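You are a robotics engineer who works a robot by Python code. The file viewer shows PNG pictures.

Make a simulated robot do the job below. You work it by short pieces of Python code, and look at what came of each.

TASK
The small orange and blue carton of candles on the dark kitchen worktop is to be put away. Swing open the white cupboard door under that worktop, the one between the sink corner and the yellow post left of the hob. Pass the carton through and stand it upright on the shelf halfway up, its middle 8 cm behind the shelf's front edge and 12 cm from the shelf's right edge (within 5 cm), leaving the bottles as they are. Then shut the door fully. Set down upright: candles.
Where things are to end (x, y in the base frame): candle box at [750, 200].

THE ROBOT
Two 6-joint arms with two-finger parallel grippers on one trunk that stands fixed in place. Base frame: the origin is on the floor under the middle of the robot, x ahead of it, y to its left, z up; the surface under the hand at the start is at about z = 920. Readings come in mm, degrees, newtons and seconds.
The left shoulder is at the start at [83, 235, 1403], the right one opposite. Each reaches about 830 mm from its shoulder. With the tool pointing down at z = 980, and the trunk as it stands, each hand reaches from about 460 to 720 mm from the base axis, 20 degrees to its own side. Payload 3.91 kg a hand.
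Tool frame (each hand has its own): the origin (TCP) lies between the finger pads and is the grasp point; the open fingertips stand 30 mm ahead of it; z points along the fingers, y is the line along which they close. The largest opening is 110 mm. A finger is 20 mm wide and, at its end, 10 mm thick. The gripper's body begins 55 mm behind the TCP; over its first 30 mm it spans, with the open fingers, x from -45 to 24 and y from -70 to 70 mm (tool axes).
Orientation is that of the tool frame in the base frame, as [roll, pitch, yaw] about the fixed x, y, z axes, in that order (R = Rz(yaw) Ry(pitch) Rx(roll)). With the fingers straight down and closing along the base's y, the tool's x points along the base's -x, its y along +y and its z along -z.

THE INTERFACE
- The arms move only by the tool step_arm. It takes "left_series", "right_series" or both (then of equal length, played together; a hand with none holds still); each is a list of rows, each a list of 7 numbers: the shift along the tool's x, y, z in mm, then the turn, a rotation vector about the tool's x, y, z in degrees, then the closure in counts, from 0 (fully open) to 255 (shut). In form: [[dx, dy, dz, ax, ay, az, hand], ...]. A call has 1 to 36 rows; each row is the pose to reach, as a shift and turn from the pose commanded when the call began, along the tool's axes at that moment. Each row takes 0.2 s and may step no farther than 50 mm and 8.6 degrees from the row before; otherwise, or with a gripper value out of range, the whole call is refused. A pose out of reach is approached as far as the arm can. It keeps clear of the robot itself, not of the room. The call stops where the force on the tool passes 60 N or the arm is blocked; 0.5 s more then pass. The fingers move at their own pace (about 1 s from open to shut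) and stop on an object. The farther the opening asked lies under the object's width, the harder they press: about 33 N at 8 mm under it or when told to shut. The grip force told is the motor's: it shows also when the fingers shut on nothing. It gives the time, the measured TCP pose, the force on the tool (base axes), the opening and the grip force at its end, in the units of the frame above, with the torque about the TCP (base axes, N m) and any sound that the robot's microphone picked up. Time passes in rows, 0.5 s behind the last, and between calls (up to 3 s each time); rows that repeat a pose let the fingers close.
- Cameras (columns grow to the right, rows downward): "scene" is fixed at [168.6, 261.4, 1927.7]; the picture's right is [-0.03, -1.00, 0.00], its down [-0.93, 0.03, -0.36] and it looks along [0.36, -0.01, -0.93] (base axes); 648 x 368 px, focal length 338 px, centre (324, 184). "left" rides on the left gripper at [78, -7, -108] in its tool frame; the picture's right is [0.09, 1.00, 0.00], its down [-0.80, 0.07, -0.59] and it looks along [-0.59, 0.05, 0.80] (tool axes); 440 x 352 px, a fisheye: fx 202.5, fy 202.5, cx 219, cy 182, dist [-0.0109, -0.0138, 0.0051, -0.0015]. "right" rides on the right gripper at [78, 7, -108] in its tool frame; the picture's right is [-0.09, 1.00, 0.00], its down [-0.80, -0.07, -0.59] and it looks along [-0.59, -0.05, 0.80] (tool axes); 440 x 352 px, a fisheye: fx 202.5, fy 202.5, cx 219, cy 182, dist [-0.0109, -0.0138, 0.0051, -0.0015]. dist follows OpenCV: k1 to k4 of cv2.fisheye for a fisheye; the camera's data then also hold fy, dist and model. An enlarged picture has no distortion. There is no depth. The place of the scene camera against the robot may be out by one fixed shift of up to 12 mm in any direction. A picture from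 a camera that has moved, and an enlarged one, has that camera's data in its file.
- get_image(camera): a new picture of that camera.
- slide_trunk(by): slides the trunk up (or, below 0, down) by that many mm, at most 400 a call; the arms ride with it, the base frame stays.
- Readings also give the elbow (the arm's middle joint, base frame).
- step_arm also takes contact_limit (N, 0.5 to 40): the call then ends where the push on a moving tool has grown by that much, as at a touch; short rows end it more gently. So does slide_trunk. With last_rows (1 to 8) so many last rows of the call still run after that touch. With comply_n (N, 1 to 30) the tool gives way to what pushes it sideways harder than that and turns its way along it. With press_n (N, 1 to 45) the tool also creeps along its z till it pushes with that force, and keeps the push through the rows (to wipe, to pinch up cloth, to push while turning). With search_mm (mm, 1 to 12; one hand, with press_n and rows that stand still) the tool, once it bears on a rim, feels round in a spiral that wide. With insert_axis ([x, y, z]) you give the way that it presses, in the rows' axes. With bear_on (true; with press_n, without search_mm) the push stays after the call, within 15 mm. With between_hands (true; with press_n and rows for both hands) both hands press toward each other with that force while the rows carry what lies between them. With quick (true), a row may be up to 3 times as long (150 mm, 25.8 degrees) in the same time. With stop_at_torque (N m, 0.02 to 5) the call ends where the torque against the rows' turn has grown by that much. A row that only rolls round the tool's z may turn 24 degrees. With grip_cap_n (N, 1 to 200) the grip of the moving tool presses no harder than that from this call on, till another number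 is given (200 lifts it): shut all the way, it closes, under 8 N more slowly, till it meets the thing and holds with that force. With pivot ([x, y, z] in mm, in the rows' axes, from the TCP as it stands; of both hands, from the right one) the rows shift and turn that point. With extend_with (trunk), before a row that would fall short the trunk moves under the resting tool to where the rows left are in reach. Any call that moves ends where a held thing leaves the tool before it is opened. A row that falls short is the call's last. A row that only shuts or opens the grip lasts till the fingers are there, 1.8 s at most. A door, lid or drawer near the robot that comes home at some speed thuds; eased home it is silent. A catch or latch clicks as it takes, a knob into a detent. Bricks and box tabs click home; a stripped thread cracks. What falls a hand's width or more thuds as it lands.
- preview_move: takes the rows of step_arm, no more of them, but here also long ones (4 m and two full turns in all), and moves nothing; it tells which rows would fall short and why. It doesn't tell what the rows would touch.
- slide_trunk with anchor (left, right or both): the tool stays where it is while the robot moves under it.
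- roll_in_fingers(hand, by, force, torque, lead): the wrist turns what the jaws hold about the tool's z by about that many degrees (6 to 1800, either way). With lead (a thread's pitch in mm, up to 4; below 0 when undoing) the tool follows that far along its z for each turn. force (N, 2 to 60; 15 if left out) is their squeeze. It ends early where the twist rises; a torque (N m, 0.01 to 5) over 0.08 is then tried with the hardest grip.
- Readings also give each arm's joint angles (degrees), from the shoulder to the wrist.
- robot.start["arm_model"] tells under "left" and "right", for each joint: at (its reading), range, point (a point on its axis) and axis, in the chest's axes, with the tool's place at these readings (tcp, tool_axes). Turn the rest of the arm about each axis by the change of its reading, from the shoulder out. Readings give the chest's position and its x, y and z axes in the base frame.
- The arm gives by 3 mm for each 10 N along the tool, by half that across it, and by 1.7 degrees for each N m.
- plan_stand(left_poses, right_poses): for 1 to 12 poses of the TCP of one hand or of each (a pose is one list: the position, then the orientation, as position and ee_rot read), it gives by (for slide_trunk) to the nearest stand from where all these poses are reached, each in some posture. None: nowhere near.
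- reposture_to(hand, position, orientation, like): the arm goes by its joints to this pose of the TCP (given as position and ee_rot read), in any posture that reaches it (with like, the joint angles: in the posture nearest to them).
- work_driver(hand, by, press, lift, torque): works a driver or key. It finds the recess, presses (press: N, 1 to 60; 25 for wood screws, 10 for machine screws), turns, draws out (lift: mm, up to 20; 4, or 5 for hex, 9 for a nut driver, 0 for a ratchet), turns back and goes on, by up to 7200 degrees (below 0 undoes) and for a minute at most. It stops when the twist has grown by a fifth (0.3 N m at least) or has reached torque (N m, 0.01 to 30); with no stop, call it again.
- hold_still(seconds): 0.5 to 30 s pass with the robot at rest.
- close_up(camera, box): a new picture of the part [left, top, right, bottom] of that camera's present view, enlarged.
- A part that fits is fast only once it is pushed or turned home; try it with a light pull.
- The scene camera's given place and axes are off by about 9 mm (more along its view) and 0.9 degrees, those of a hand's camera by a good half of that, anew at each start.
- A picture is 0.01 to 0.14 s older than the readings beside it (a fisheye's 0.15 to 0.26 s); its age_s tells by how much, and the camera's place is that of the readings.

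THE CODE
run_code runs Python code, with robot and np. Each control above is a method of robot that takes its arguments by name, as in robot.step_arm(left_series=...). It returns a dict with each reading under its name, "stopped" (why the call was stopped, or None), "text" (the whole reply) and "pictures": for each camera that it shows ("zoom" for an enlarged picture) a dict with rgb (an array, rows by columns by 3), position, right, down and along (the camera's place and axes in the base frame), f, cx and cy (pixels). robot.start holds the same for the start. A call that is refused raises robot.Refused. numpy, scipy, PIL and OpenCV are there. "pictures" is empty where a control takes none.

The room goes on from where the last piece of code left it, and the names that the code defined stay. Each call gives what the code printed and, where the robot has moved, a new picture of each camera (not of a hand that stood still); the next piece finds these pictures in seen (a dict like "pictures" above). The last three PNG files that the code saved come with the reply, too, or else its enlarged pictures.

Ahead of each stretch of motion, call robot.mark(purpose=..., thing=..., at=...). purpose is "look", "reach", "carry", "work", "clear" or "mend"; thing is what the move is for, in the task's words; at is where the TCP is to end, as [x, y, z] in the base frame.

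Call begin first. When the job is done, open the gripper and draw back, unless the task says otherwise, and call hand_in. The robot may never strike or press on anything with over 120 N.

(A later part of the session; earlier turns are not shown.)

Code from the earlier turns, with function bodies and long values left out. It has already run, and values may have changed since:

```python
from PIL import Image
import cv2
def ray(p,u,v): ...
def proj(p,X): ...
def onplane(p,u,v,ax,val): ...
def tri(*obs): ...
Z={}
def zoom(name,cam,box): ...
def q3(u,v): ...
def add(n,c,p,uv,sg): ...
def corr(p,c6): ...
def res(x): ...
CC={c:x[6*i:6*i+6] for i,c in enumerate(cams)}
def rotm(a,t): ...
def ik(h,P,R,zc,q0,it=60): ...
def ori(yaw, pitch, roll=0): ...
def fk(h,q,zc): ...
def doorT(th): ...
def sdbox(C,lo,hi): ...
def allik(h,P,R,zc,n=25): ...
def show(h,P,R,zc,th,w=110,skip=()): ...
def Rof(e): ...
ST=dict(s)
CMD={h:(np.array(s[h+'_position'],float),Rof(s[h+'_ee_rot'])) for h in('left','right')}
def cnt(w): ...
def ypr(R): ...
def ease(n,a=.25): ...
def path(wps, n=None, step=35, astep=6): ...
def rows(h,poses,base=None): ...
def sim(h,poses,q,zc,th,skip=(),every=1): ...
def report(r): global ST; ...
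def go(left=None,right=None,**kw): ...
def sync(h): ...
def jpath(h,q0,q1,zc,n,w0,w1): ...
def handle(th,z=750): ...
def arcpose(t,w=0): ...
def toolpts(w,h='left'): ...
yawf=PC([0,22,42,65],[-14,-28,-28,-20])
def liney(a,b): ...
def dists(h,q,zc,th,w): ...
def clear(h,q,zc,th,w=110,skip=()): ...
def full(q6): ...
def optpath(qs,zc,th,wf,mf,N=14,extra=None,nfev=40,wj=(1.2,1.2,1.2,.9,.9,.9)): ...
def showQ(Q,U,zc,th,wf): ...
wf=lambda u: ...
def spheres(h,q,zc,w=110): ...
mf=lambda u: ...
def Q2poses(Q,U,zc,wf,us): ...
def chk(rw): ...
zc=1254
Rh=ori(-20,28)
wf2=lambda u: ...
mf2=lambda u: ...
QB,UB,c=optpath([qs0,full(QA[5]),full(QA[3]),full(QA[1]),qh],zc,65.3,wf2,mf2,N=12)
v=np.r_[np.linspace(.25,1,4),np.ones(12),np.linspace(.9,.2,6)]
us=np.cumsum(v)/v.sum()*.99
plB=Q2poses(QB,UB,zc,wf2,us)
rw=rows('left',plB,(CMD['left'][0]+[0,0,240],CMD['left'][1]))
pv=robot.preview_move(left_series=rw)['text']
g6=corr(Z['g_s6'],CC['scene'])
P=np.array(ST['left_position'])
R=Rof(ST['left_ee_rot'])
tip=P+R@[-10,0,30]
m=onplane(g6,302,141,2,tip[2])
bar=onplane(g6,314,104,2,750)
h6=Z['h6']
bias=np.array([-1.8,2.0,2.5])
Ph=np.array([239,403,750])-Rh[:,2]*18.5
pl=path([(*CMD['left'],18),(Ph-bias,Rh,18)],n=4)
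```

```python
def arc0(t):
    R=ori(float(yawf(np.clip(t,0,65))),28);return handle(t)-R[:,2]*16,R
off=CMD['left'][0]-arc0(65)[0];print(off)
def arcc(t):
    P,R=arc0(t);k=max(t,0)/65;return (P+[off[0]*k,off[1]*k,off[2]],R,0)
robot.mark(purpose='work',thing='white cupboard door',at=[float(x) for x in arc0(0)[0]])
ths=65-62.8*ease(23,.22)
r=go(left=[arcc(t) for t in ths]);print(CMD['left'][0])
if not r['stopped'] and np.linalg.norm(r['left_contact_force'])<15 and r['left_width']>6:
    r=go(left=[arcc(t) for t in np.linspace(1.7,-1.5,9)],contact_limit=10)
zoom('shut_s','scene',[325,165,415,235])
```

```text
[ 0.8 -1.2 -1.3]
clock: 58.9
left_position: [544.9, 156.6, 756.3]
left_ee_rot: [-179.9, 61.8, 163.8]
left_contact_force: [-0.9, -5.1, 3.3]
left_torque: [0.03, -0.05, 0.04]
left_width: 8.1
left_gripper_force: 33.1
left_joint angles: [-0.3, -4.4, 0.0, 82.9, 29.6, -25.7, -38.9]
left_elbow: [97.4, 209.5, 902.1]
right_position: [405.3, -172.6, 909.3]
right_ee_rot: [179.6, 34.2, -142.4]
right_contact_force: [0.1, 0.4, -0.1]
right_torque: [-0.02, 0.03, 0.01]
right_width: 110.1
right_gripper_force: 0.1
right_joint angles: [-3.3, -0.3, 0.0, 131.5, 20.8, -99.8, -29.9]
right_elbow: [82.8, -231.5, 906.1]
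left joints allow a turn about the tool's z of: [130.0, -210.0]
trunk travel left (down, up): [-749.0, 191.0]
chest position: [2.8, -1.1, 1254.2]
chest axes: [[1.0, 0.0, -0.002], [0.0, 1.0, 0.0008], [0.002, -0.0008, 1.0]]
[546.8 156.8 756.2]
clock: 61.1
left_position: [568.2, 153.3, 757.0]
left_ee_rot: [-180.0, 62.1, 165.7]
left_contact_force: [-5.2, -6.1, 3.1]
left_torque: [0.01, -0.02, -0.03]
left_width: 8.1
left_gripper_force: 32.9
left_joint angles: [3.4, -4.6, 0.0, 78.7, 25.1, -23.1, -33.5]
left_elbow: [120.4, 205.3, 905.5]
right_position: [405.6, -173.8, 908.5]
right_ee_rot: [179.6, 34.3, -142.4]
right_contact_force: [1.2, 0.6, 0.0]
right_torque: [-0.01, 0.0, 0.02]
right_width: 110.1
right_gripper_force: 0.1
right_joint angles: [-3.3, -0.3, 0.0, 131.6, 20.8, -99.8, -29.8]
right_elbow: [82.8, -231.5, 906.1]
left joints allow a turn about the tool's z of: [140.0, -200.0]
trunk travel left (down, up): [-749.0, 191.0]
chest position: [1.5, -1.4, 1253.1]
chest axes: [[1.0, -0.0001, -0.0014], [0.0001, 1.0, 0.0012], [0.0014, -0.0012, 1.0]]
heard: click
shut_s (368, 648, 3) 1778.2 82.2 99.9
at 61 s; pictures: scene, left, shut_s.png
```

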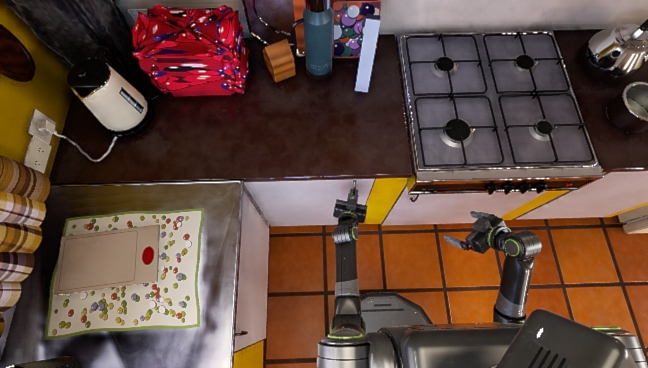

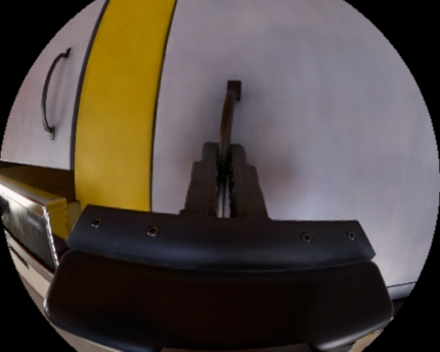

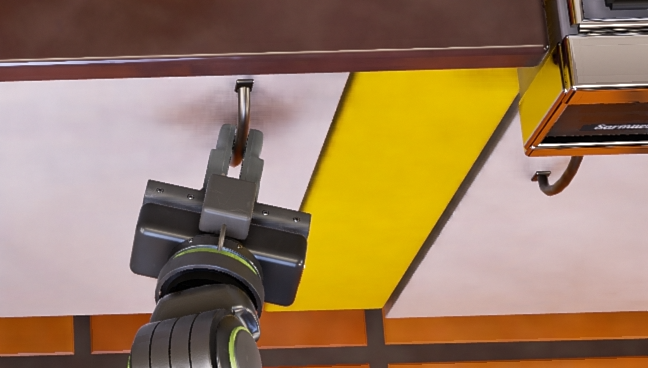

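```python
P0,R0=CMD['left'];Pe=np.array([450,205,830.])
robot.mark(purpose='clear',thing='white cupboard door',at=[float(x) for x in Pe])
pl=[(P0,R0,45)]+path([(P0,R0,45),(P0-R0[:,2]*55,R0,70),(Pe,ori(-12,32),110)],step=28)
r=go(left=pl)
a=zoom('shut_s2','scene',[325,165,415,235])
Image.fromarray(np.vstack([Z['z_h_s']['rgb'],a['rgb']])).save('cmp.png')
b=zoom('h_end_r','right',[245,130,315,200])
g0=Z['z_h_s']['rgb'].astype(np.float32).mean(2);g1=a['rgb'].astype(np.float32).mean(2)
print('handle shift px',cv2.phaseCorrelate(g0[78:178,200:280].copy(),g1[78:178,200:280].copy()))
print('door bottom edge row',[np.diff(g[295:335,120:220].mean(1)).argmin() for g in(g0,g1)])
```

```text
clock: 65.5
left_position: [449.6, 208.1, 832.4]
left_ee_rot: [179.8, 58.1, 167.5]
left_contact_force: [-0.3, 0.2, -0.8]
left_torque: [0.0, -0.02, 0.01]
left_width: 109.6
left_gripper_force: 0.1
left_joint angles: [-16.3, -2.6, 0.0, 113.9, 19.6, -43.2, -25.4]
left_elbow: [-2.8, 212.8, 913.9]
right_position: [405.3, -172.5, 909.2]
right_ee_rot: [179.8, 34.2, -142.3]
right_contact_force: [0.5, -0.1, 0.0]
right_torque: [0.01, -0.04, -0.02]
right_width: 110.1
right_gripper_force: 0.2
right_joint angles: [-3.2, -0.3, 0.0, 131.5, 20.8, -99.8, -29.8]
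right_elbow: [77.5, -234.2, 901.3]
left joints allow a turn about the tool's z of: [140.0, -190.0]
trunk travel left (down, up): [-748.0, 192.0]
chest position: [2.9, 0.7, 1253.7]
chest axes: [[1.0, 0.0, -0.0019], [0.0, 1.0, 0.0], [0.0019, 0.0, 1.0]]
shut_s2 (368, 648, 3) 1778.2 82.2 99.9
h_end_r (440, 440, 3) 1102.4 -143.2 324.5
handle shift px ((-0.025146520476305056, 0.008682533664774894), 0.9580247168540954)
door bottom edge row [np.int64(17), np.int64(17)]
at 66 s; pictures: scene, left, shut_s2.png, cmp.png, h_end_r.png
```

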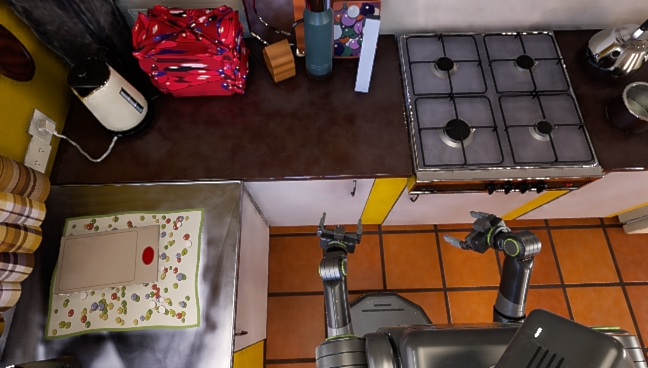

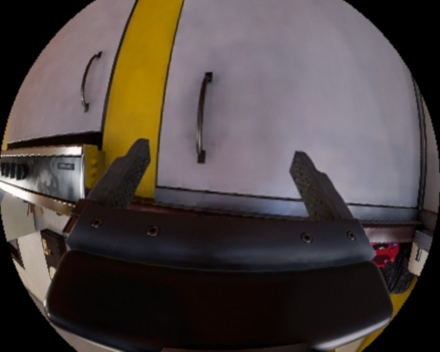

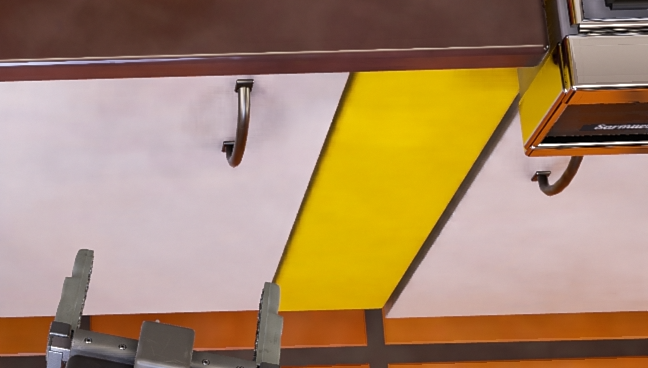

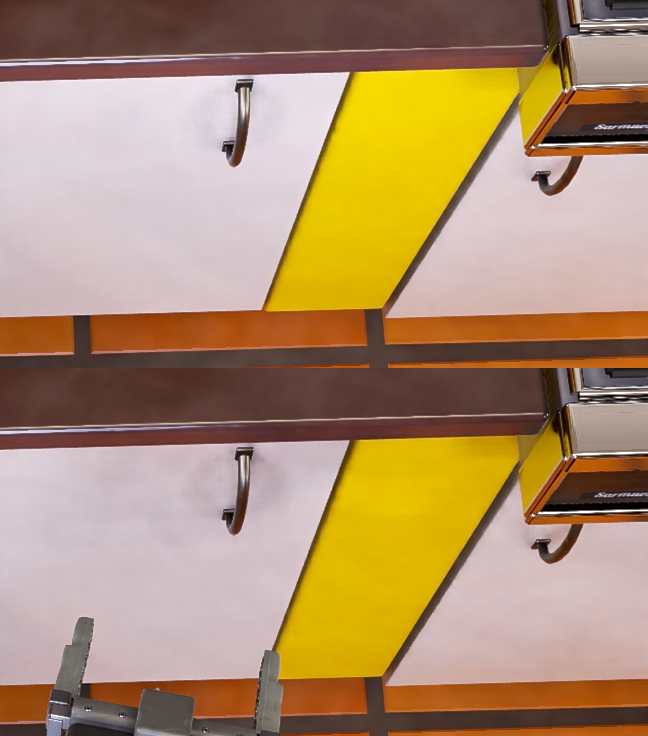

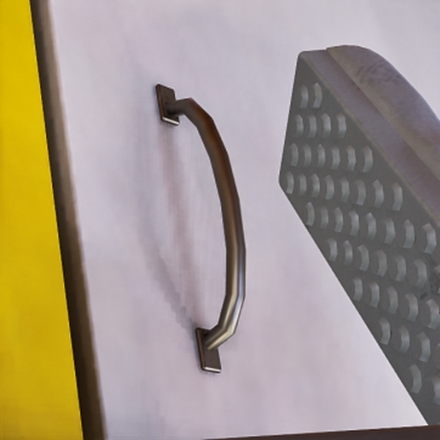

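Request:
hand_in()

```text
Handed in.
```

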